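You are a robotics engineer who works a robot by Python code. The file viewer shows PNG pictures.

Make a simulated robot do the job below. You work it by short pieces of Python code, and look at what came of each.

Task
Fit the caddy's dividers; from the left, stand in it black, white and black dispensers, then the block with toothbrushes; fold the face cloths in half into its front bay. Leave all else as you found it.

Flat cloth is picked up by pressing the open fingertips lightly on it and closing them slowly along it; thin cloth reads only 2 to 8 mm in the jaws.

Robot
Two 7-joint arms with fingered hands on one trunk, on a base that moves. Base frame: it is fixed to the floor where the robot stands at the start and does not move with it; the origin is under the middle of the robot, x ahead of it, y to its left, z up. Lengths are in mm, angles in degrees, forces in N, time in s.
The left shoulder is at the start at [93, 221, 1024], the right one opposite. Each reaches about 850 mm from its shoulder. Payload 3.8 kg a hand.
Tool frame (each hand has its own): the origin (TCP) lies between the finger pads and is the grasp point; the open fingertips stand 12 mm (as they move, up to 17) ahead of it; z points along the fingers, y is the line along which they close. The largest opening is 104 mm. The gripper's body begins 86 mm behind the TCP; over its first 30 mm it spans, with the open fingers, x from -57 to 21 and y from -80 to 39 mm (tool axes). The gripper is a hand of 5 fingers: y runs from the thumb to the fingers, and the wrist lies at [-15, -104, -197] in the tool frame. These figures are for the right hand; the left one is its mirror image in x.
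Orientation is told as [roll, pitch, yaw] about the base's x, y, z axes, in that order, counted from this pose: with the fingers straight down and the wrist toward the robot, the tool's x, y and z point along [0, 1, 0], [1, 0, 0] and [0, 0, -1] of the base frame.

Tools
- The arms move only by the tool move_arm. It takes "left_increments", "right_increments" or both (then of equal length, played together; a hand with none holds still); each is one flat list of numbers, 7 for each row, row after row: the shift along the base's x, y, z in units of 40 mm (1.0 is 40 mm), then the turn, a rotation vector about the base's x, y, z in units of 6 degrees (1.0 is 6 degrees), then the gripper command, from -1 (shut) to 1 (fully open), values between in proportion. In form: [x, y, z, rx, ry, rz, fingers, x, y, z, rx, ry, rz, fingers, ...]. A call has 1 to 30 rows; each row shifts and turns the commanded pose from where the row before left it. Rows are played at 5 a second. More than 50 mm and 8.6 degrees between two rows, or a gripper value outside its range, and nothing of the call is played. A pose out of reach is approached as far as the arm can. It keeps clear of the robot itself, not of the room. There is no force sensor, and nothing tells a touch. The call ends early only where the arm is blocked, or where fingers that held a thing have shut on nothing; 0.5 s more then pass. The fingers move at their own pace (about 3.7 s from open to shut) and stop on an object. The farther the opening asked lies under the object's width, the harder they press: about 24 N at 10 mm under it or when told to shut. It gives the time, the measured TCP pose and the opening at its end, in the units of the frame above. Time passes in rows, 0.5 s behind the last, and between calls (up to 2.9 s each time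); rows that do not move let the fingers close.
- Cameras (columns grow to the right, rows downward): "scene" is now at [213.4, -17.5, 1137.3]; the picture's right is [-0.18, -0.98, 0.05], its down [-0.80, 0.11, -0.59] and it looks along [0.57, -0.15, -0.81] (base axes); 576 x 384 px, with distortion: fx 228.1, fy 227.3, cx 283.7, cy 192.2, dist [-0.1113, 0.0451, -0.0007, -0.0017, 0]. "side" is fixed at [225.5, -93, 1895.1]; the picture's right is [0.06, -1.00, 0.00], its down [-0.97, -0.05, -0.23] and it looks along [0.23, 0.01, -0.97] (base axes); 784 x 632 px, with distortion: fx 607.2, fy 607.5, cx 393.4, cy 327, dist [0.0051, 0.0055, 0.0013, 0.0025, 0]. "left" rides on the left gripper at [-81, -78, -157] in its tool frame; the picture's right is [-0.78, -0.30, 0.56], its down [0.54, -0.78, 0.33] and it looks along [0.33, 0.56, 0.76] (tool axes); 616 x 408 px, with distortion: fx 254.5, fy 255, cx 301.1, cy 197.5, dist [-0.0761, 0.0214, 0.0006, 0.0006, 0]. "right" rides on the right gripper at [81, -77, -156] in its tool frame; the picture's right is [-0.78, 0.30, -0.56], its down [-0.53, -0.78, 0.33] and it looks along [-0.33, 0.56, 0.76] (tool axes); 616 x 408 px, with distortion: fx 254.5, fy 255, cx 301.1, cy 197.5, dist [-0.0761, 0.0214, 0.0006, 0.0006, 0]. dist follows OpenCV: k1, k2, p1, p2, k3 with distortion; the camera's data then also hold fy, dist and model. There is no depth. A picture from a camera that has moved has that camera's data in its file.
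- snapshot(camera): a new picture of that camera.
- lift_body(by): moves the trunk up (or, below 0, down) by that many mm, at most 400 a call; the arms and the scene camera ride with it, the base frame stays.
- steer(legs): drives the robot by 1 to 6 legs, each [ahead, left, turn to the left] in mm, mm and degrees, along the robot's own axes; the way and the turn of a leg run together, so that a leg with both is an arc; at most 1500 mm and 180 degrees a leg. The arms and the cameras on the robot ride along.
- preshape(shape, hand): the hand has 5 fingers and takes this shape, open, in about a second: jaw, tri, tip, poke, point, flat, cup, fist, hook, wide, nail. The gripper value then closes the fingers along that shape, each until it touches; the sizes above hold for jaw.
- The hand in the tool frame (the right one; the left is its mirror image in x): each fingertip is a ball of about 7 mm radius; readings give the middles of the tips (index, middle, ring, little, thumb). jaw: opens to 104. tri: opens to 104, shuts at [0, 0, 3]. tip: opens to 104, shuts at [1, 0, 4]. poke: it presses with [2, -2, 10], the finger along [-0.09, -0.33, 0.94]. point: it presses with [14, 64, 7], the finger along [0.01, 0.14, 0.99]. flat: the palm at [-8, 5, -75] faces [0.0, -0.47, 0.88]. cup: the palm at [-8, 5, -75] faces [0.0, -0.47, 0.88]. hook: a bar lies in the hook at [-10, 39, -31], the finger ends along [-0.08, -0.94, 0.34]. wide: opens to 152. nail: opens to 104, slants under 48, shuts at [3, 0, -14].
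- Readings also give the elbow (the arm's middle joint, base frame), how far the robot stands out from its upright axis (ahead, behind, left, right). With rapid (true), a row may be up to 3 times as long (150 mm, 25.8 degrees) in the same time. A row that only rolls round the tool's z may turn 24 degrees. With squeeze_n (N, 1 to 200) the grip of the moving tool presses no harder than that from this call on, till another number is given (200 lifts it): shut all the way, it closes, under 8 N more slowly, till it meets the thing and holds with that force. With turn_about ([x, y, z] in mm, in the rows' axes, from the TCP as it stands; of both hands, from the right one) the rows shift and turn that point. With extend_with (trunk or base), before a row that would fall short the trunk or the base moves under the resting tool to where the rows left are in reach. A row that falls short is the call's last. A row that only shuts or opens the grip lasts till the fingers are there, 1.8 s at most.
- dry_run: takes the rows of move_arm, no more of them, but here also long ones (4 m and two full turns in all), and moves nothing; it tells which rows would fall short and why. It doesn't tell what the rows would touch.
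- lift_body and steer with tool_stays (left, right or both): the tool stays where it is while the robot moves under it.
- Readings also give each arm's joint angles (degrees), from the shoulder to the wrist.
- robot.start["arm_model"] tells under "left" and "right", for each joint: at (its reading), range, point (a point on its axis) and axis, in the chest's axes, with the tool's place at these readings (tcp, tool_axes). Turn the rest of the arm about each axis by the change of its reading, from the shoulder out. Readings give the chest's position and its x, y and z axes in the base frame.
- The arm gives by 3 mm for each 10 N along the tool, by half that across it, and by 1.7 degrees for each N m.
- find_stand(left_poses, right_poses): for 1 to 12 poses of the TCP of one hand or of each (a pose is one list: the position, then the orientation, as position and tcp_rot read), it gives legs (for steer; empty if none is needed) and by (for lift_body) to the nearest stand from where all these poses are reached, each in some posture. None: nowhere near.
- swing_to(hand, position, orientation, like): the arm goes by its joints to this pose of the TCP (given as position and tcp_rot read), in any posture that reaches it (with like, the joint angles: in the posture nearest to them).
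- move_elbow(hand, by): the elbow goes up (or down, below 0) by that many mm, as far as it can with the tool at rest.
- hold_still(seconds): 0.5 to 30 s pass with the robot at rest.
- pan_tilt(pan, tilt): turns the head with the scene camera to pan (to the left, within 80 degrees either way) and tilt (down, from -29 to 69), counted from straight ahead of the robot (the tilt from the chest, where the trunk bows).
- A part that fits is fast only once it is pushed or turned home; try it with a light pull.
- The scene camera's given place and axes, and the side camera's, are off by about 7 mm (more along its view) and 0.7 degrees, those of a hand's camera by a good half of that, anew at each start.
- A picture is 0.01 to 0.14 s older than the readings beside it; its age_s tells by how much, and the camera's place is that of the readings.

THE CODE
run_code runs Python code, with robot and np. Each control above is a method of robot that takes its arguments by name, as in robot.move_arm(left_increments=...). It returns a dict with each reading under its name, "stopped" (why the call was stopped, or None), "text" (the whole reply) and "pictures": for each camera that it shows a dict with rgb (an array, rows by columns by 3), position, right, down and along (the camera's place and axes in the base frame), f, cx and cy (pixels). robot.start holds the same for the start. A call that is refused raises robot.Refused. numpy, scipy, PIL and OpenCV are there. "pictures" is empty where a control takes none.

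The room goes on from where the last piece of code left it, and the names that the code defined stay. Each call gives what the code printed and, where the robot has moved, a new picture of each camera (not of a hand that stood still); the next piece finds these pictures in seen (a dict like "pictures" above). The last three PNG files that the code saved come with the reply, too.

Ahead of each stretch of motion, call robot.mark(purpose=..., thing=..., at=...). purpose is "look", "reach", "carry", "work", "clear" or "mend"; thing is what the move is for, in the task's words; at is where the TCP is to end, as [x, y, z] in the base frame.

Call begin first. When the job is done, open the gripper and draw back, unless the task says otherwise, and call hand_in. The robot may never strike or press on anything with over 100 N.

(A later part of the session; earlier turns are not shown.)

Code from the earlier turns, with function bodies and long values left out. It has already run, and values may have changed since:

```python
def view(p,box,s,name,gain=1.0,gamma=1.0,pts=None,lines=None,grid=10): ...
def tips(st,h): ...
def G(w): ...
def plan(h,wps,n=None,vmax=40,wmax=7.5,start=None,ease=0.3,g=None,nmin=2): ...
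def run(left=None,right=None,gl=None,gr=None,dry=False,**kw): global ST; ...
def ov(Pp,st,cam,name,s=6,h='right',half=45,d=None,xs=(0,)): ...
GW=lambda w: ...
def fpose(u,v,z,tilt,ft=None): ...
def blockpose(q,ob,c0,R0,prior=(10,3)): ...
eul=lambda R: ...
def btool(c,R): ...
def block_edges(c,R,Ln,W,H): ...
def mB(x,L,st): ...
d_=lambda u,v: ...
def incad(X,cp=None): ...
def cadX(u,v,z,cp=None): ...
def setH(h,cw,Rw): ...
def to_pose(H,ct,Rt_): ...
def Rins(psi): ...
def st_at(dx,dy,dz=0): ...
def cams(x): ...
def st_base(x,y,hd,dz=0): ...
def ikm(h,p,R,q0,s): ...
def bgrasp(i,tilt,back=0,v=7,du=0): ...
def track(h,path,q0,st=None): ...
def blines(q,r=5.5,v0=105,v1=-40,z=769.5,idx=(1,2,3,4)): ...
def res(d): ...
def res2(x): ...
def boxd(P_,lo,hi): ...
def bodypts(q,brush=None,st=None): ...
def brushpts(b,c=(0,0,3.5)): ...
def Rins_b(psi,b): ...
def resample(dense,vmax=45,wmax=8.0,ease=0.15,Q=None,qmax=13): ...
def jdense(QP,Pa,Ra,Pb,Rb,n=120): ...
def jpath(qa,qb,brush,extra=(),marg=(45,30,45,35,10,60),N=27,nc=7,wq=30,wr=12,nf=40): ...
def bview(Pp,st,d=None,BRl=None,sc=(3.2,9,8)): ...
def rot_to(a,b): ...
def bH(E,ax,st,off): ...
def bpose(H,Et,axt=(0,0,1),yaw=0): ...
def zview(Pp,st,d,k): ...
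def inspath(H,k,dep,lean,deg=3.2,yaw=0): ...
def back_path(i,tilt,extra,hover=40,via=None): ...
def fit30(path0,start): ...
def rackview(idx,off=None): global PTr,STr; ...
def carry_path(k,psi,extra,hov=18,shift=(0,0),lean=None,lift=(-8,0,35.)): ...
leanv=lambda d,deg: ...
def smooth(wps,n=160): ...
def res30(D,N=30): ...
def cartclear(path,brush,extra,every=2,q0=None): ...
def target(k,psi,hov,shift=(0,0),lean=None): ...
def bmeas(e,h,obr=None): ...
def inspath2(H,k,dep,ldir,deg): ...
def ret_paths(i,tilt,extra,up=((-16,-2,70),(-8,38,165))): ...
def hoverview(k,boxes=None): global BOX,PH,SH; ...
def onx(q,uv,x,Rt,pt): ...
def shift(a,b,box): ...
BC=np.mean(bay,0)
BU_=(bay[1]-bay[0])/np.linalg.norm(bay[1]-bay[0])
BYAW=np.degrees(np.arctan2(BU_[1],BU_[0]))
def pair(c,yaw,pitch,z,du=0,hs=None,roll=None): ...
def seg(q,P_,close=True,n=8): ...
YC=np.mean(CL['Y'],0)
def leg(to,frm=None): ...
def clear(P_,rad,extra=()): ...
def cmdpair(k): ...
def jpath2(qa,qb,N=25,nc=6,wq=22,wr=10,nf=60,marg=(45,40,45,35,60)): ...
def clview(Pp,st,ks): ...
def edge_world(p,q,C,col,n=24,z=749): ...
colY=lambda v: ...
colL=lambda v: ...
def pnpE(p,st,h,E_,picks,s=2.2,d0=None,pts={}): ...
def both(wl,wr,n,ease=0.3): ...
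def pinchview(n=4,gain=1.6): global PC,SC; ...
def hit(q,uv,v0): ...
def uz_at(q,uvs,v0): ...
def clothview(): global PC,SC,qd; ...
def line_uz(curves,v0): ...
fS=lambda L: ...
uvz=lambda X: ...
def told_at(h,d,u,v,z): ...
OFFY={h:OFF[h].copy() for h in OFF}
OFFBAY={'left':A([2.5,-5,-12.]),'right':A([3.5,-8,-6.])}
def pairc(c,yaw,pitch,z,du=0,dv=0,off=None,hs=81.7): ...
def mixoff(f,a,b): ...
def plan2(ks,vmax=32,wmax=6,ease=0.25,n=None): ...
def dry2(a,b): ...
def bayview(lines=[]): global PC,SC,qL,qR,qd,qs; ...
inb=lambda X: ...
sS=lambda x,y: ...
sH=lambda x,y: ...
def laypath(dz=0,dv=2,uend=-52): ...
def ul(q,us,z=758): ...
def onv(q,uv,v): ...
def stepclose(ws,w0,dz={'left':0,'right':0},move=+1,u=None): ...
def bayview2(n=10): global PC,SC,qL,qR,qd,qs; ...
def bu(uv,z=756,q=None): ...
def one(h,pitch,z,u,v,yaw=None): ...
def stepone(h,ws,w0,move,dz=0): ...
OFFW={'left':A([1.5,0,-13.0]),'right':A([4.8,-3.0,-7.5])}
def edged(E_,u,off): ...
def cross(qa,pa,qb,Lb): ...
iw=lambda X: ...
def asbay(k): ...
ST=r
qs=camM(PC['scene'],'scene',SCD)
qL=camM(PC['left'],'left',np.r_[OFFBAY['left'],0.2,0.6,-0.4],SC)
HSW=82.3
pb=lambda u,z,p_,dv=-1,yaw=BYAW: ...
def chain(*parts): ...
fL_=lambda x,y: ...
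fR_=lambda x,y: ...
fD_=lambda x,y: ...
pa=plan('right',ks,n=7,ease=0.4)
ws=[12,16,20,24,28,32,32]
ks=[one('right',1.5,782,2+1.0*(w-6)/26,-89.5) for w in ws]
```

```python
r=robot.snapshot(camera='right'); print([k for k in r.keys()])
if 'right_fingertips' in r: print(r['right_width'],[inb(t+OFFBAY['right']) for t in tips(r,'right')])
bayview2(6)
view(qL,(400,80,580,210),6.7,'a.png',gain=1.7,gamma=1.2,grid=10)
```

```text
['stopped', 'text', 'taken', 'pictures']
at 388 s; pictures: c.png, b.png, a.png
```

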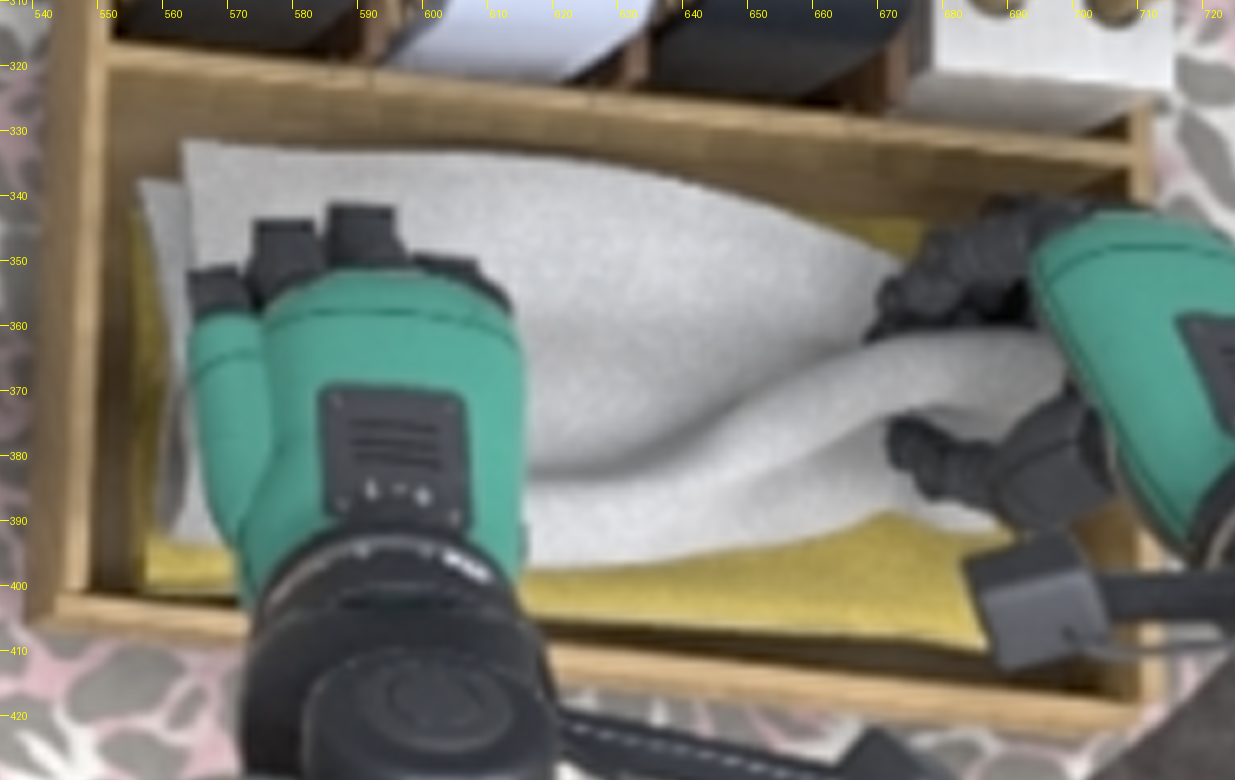

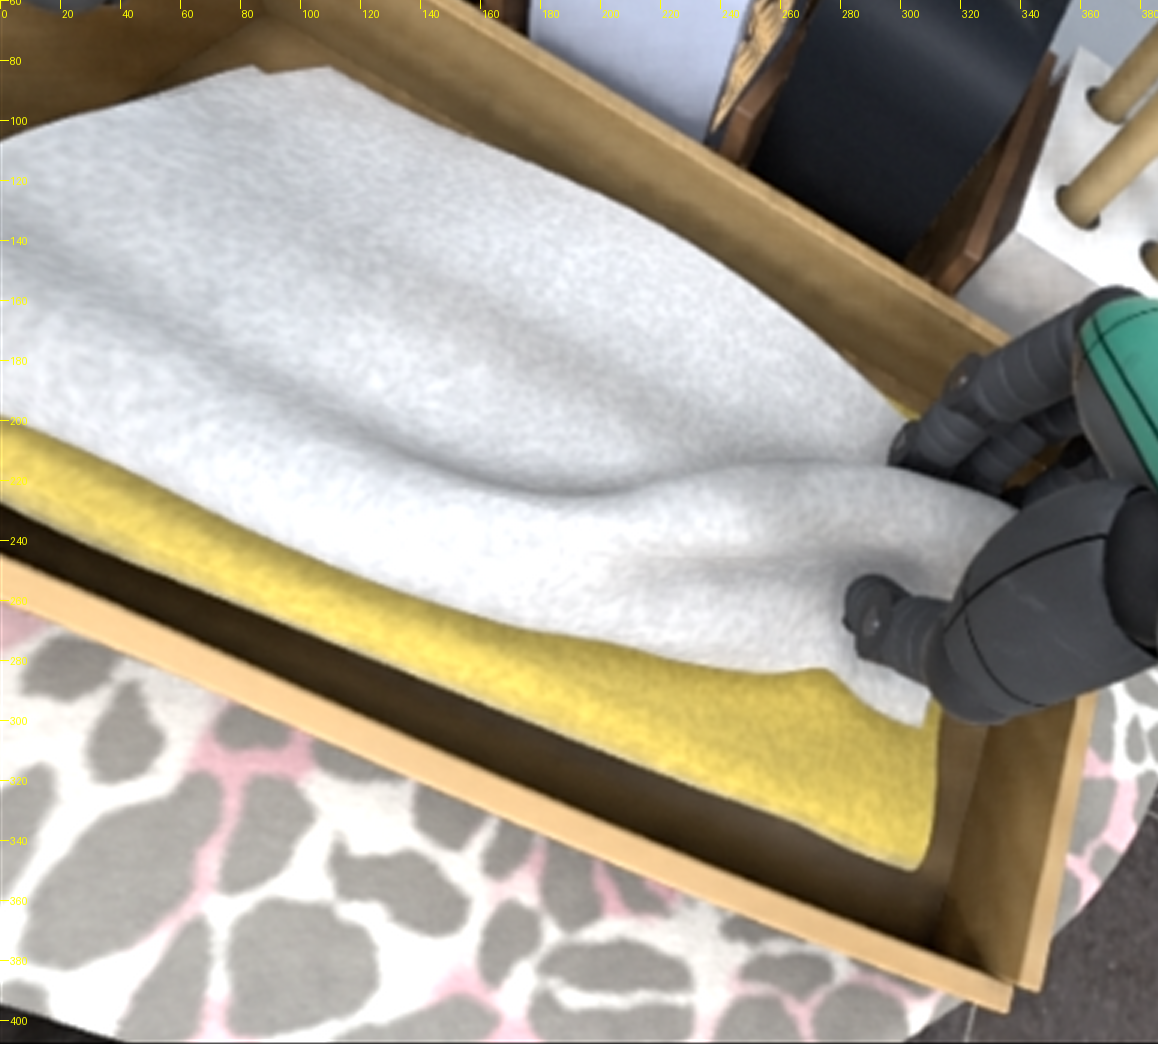

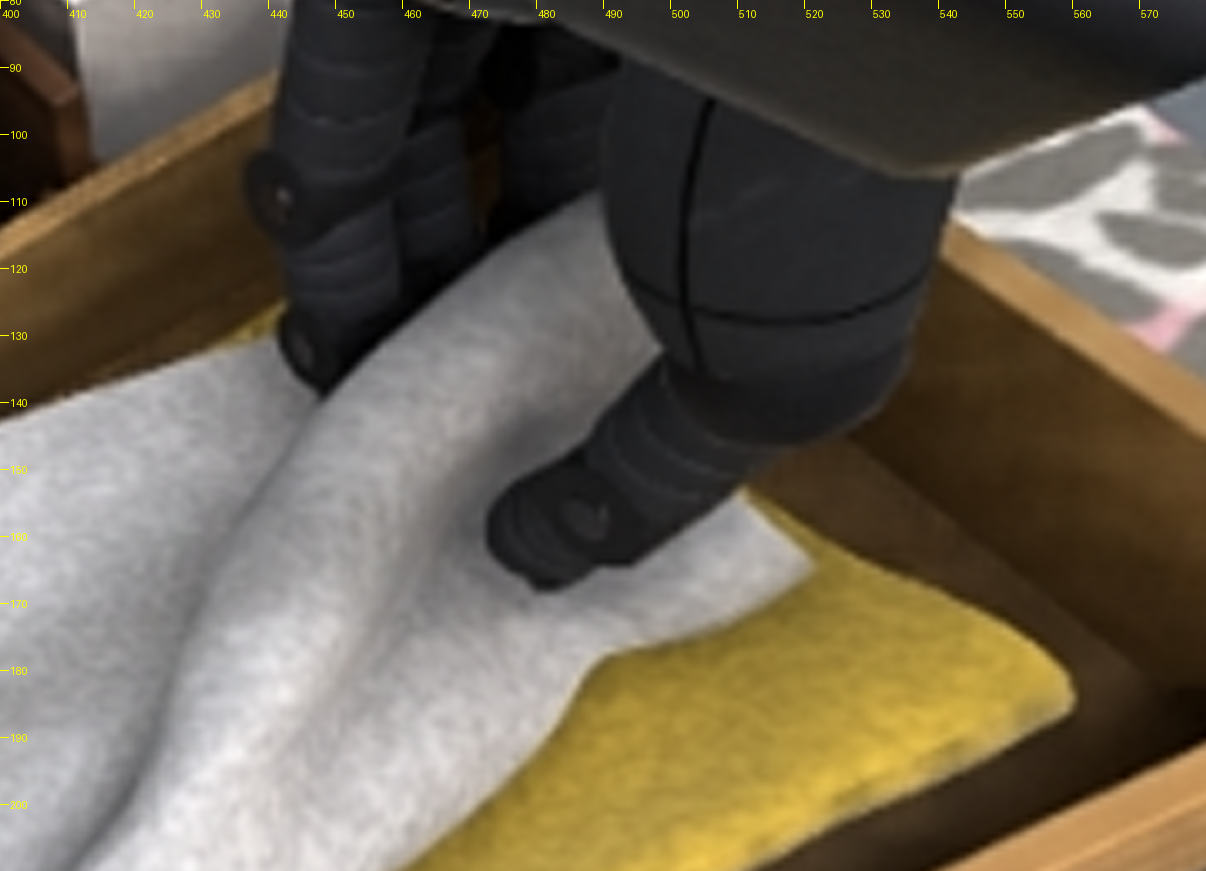

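```python
ks=[one('right',5,781,3,-89.5),one('right',8,779.5,3,-89.5),one('right',8,779.5,3,-89.5)]; ws=[32,32,32]
for w in (36,40,44,48,48): ks.append(one('right',7.5,779.7,3+(w-32)/2,-89.5)); ws.append(w)
robot.mark(purpose='mend',thing='white face cloth',at=[float(x) for x in ks[-1][0]])
run(right=ks,gr=[GW(w) for w in ws])
print([inb(t+OFFBAY['right']) for t in tips(ST,'right')])
bayview2(5)
view(qL,(400,80,580,210),6.7,'a.png',gain=1.7,gamma=1.2,grid=10)
```

```text
t 390.5 stopped None base [-161.8, -396.6, -4.0] chest [-113.0, -398.5, 1036.6]
right [436.5, -593.3, 789.0] [9.4, 6.9, -1.4] w 55.8 err [-0.5  1.2  3.3] q [96.0, 51.8, -81.7, 100.1, 66.0, -64.3, 53.0] elb [99.0, -846.1, 990.9]
[[48.2, -81.0, 774.8], [44.5, -98.3, 774.0], [50.8, -114.2, 775.5], [51.1, -130.9, 784.6], [-23.4, -88.2, 783.8]]
at 392 s; pictures: scene, right, side, c.png, b.png, a.png
```

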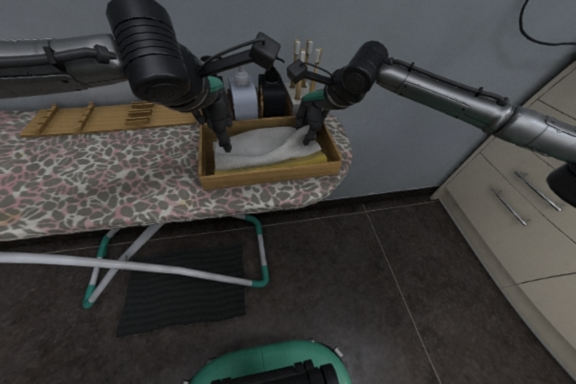

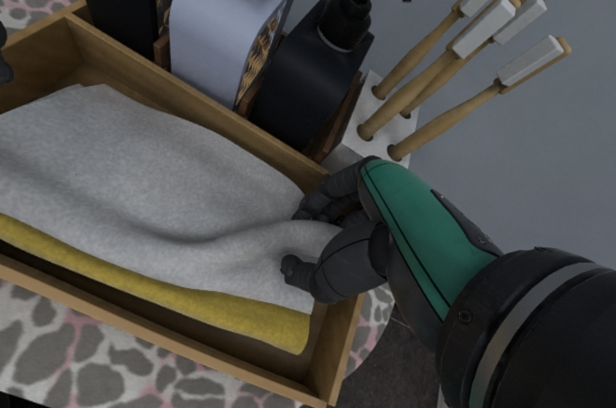

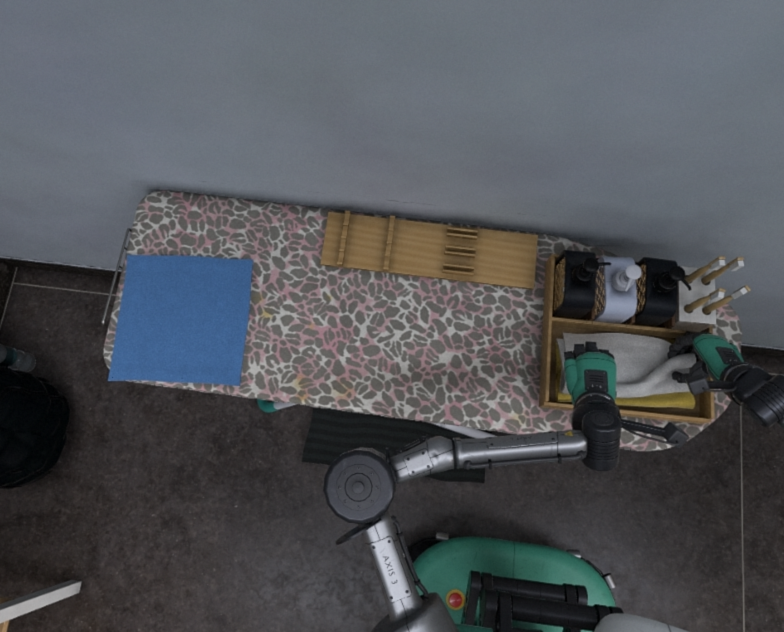

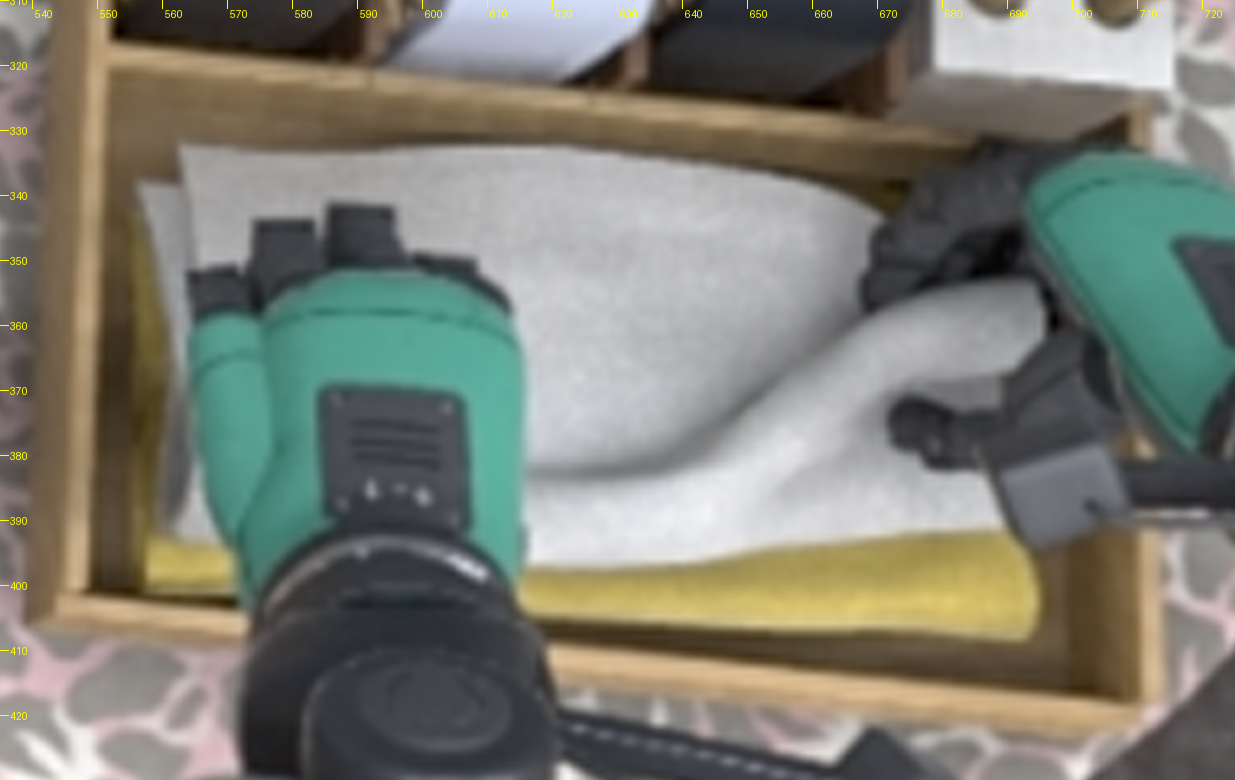

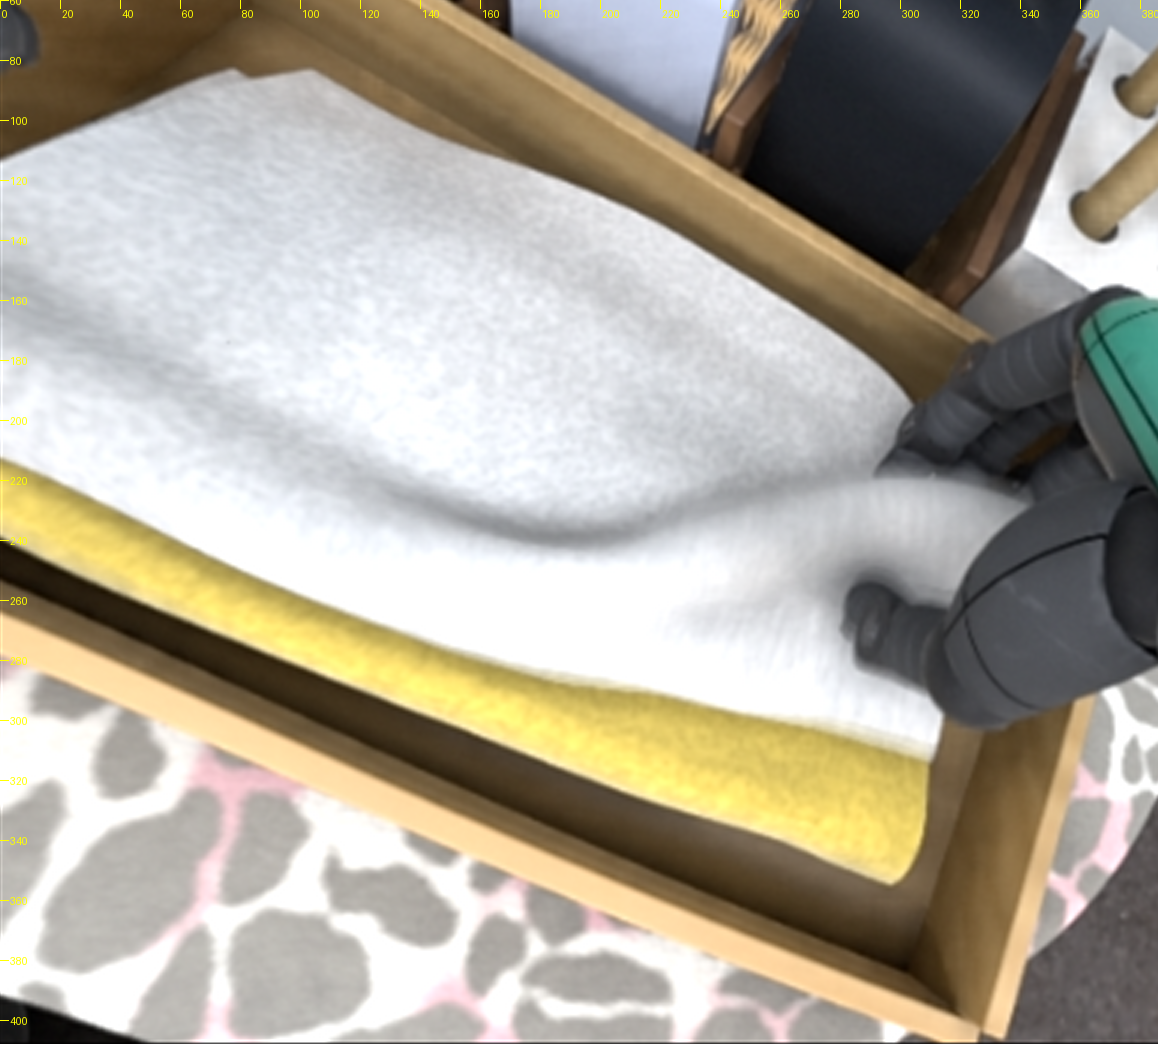

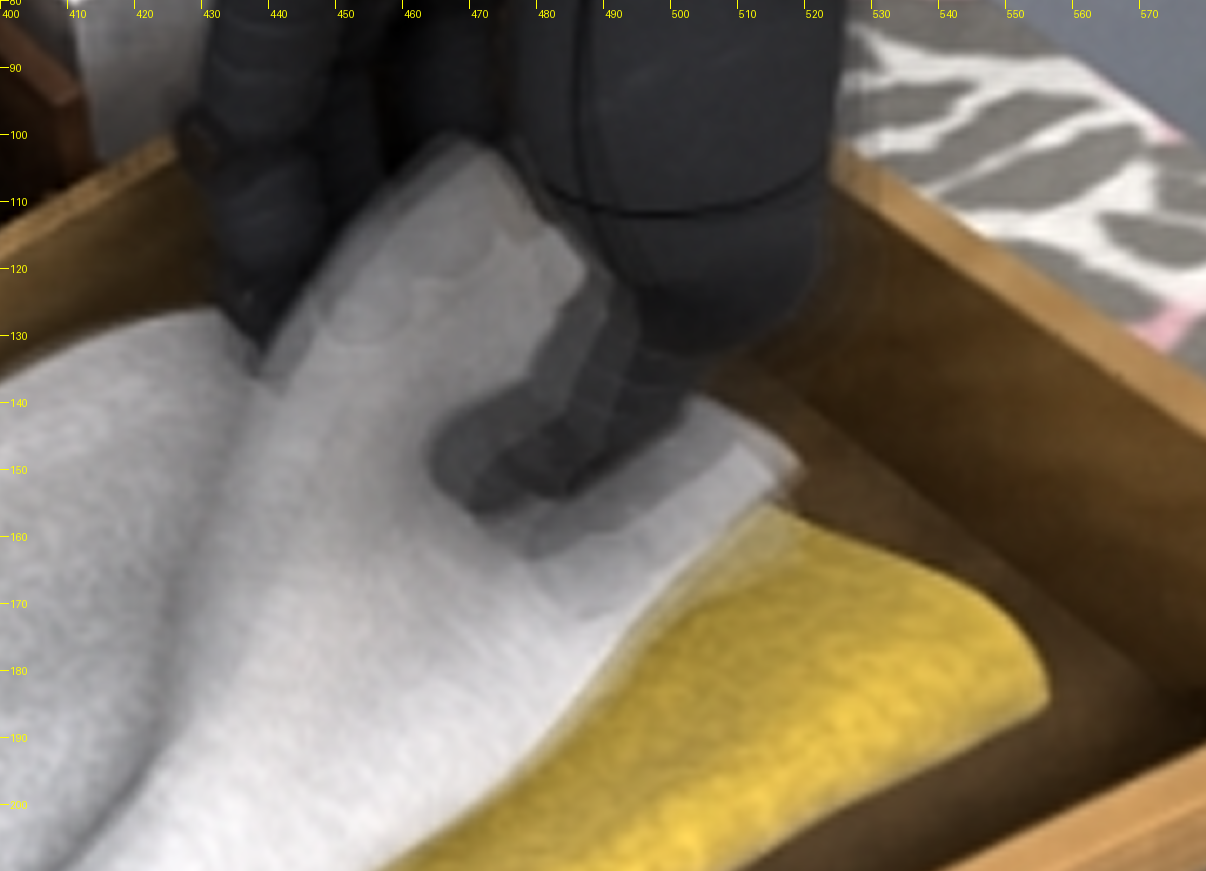

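```python
bayview2(6)
view(qL,(380,60,580,210),6,'a.png',gain=1.7,gamma=1.1,grid=10)
view(qs,(230,90,350,180),10,'b.png',gain=1.6,gamma=0.9,grid=10)
```

```text
at 392 s; pictures: c.png, a.png, b.png
```

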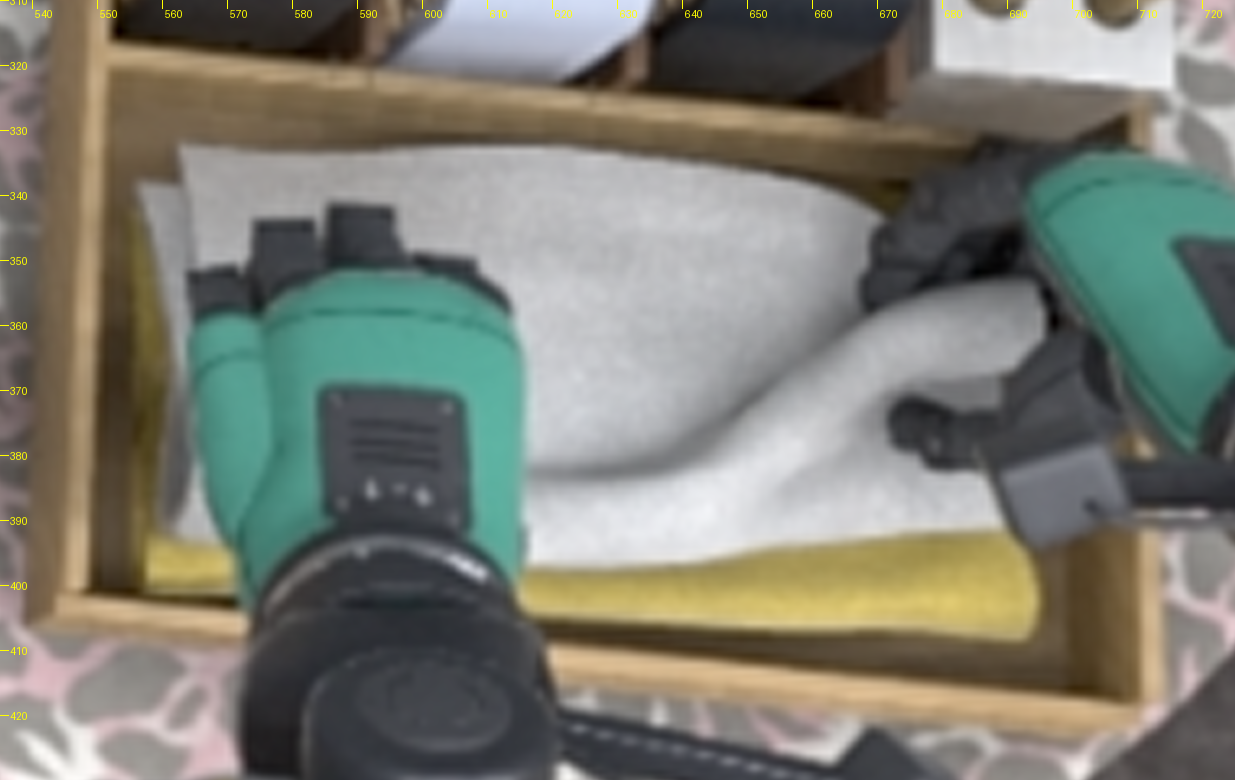

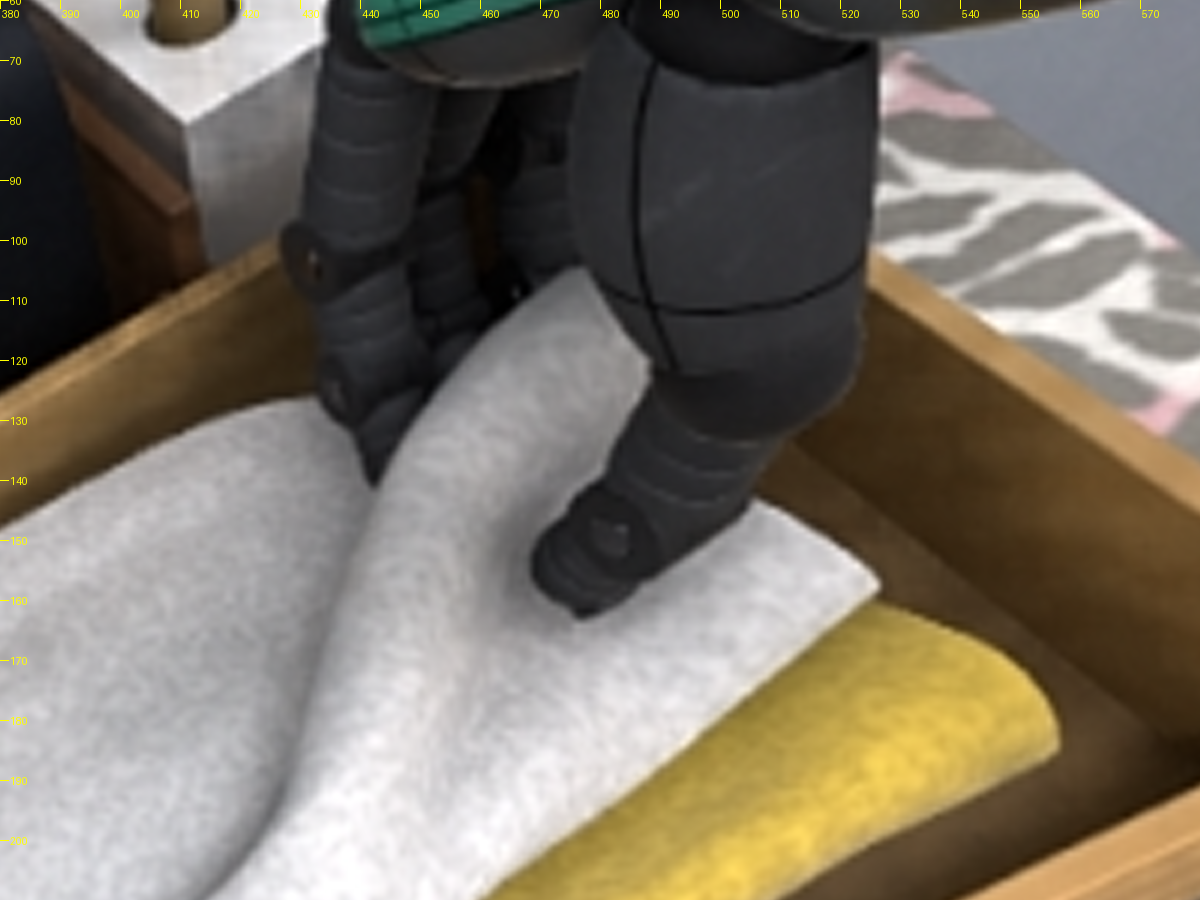

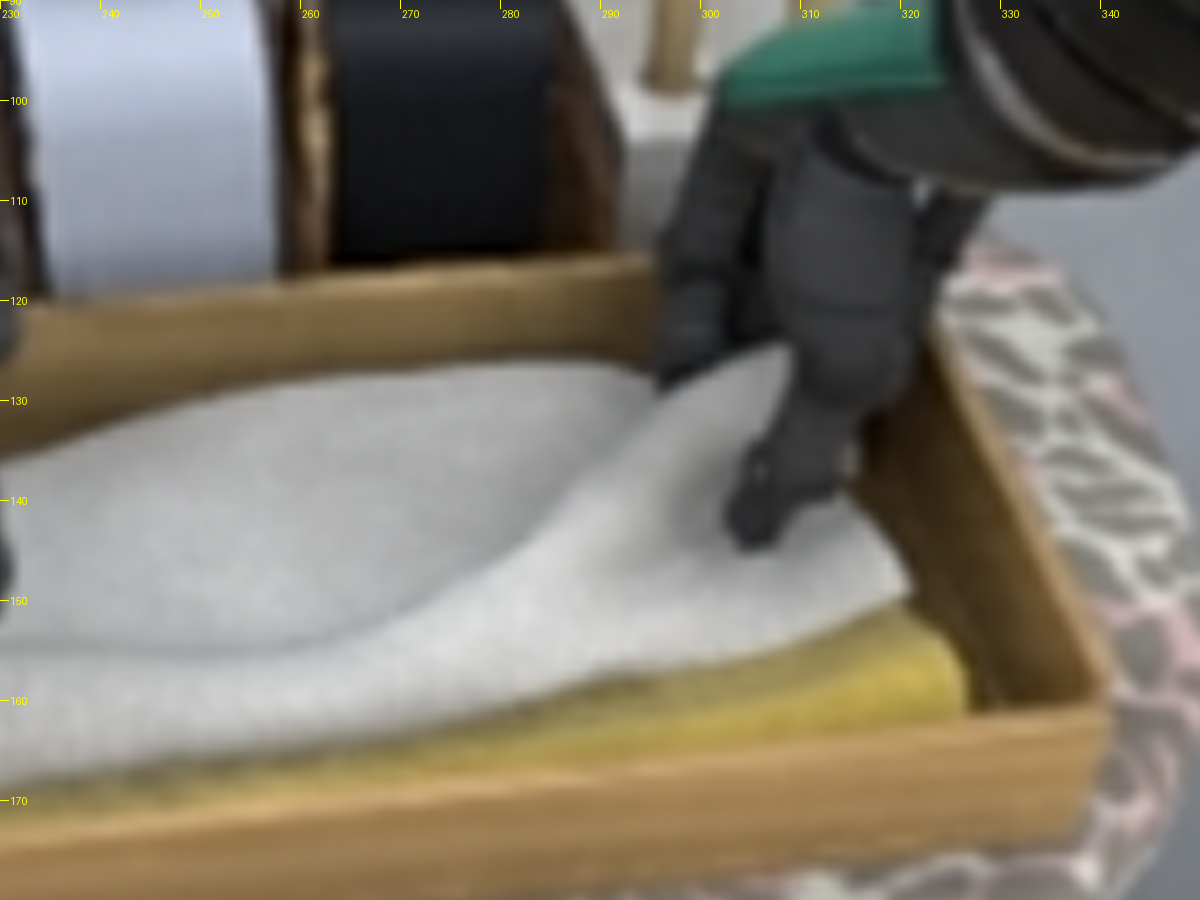

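```python
kr=[one('right',4,790,13,-88),one('right',0,799,15,-86)]
kl=[one('left',-3,815,-37,82),one('left',-3,784,-37,82)]
pr=plan('right',kr,n=9,ease=0.35); pl=plan('left',kl,n=9,ease=0.4)
robot.mark(purpose='mend',thing='white face cloth',at=[float(x) for x in kr[-1][0]])
run(left=pl,right=pr,gl=G(38),gr=GW(34))
for h in ('left','right'): print(h,[inb(t+OFFBAY[h]) for t in tips(ST,h)])
bayview2(5)
```

```text
t 394.1 stopped None base [-161.8, -396.6, -4.0] chest [-111.4, -399.2, 1036.3]
left [397.7, -423.2, 797.7] [-9.2, -3.0, -2.3] w 36.0 err [0.5 1.  1.7] q [104.2, 35.0, -93.8, 112.1, 46.5, -72.2, 89.4] elb [205.0, -54.3, 1011.0]
right [441.6, -590.9, 804.5] [9.5, -0.2, -1.8] w 32.5 err [ 0.5  0.3 -0.5] q [95.6, 54.3, -80.9, 105.5, 58.8, -61.5, 57.9] elb [89.0, -854.0, 991.1]
left [[-11.3, 76.6, 784.1], [-10.2, 92.8, 781.2], [-9.6, 110.1, 782.8], [-8.3, 126.4, 791.7], [-61.9, 82.2, 782.7]]
right [[39.2, -78.6, 795.4], [39.5, -96.2, 793.0], [41.2, -111.7, 794.8], [42.8, -128.6, 803.9], [-9.2, -85.7, 795.1]]
at 394 s; pictures: scene, right, left, side, c.png, a.png, b.png
```

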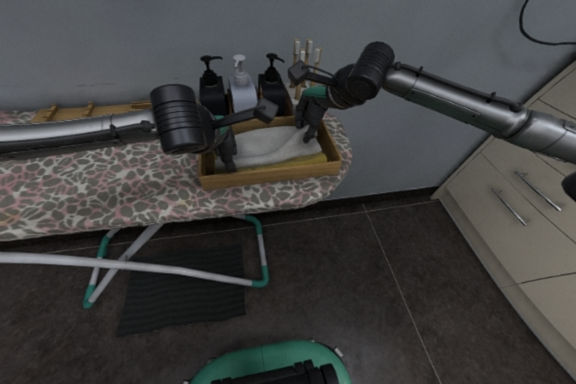

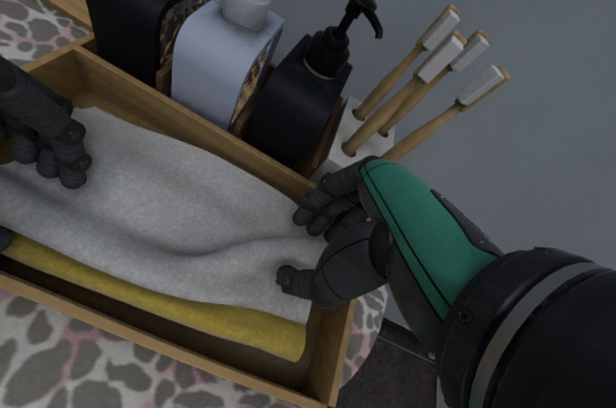

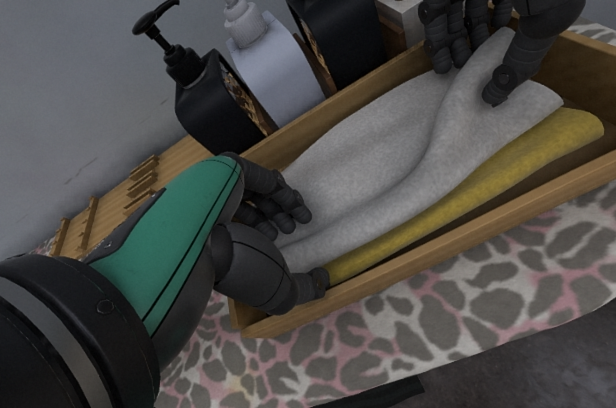

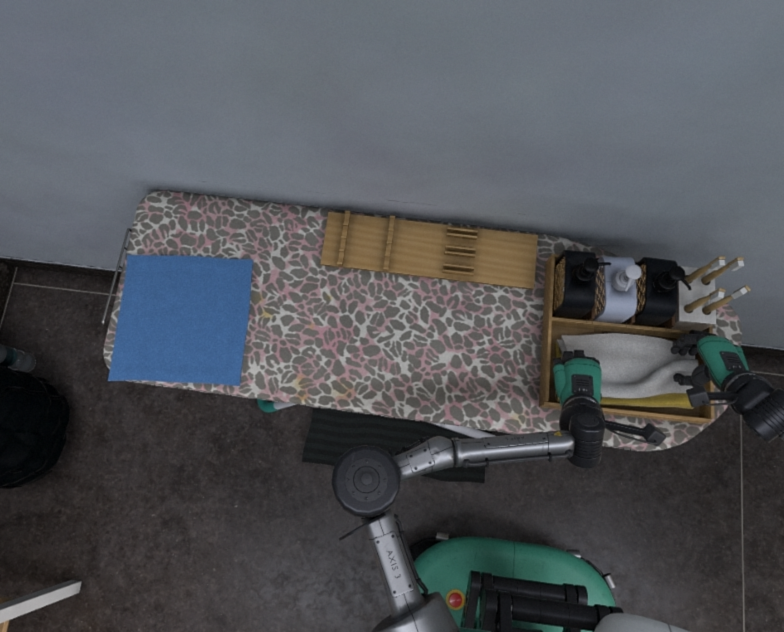

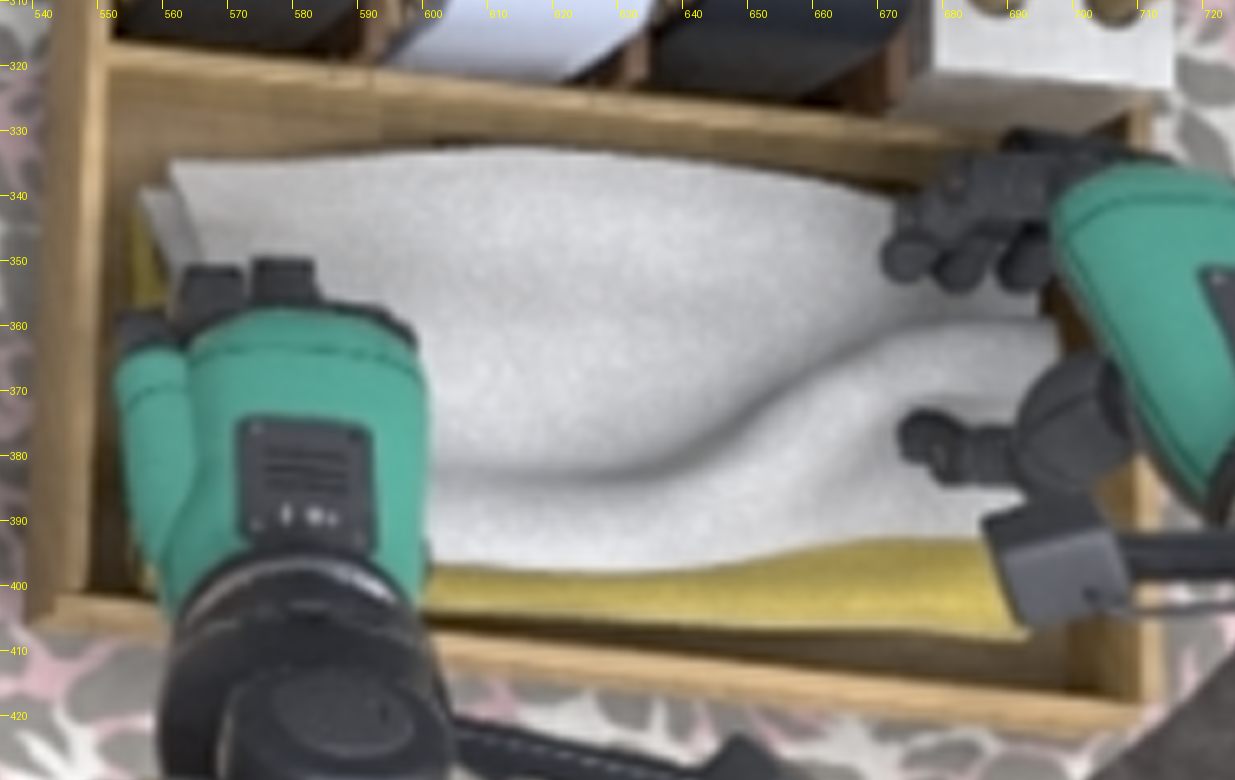

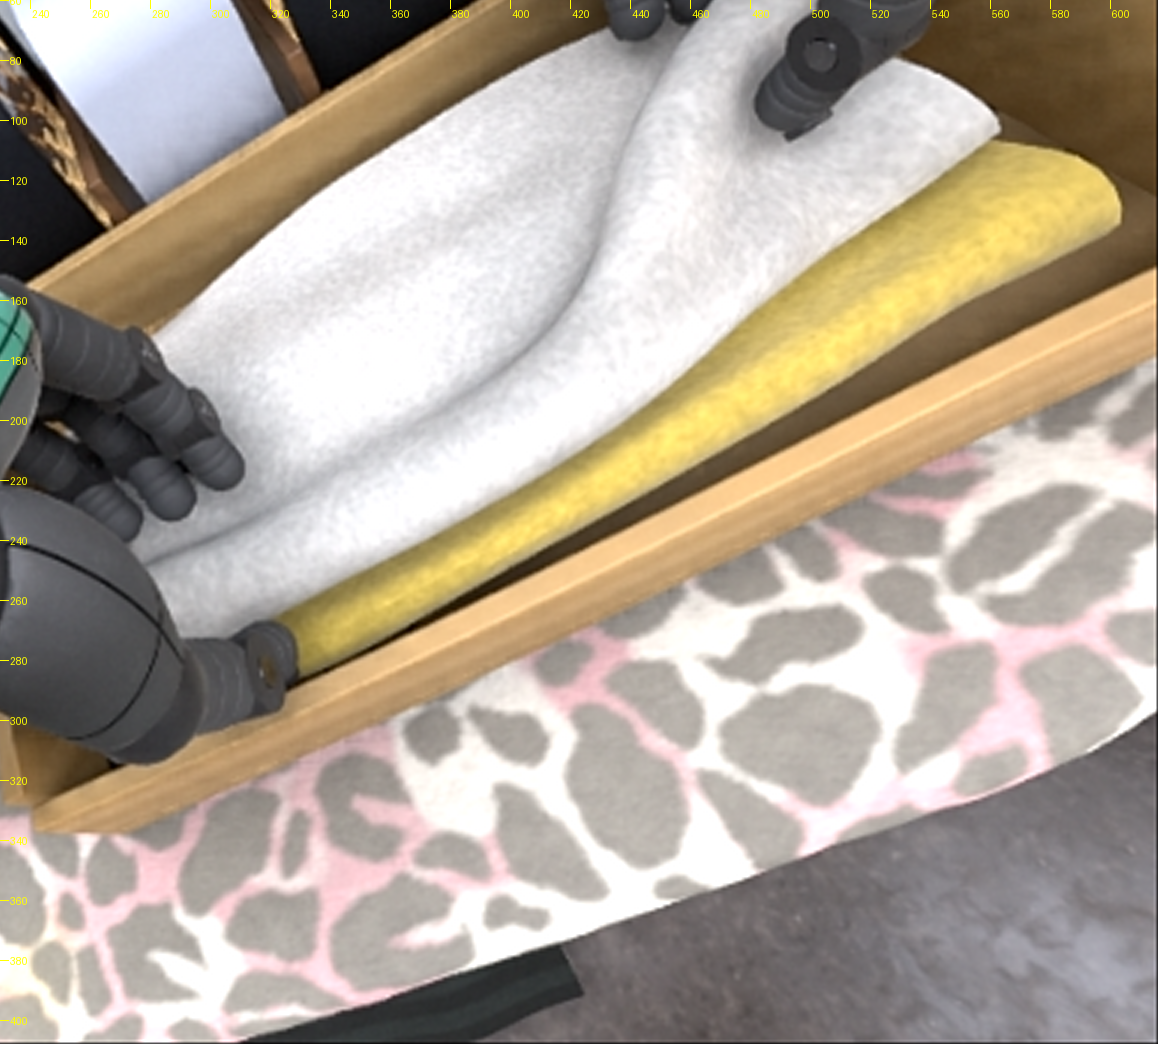

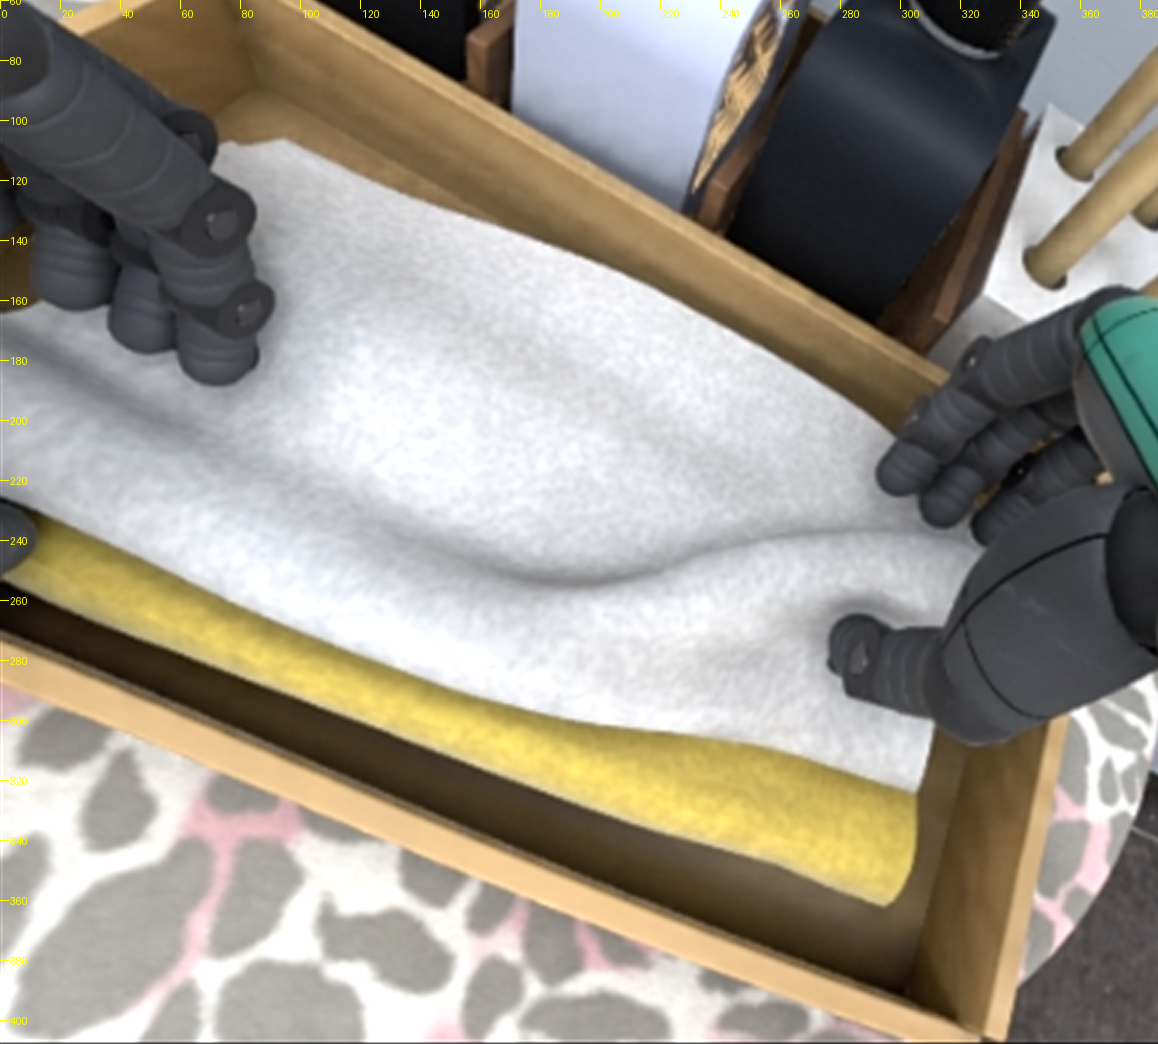

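```python
print(OFFY,OFFW,OFFBAY,YC,BC,BYAW,HSW,BU_)
bayview2()
```

```text
{'right': array([ 3.4, -4.2, -7.3]), 'left': array([  1. ,  -1.1, -13.5])} {'left': array([  1.5,   0. , -13. ]), 'right': array([ 4.8, -3. , -7.5])} {'left': array([  2.5,  -5. , -12. ]), 'right': array([ 3.5, -8. , -6. ])} [ 452.  -217.4  748.8] [ 433.2 -512.6  753.4] -2.403355761724674 82.3 [ 1. -0.  0.]
at 394 s; pictures: c.png, a.png, b.png
```

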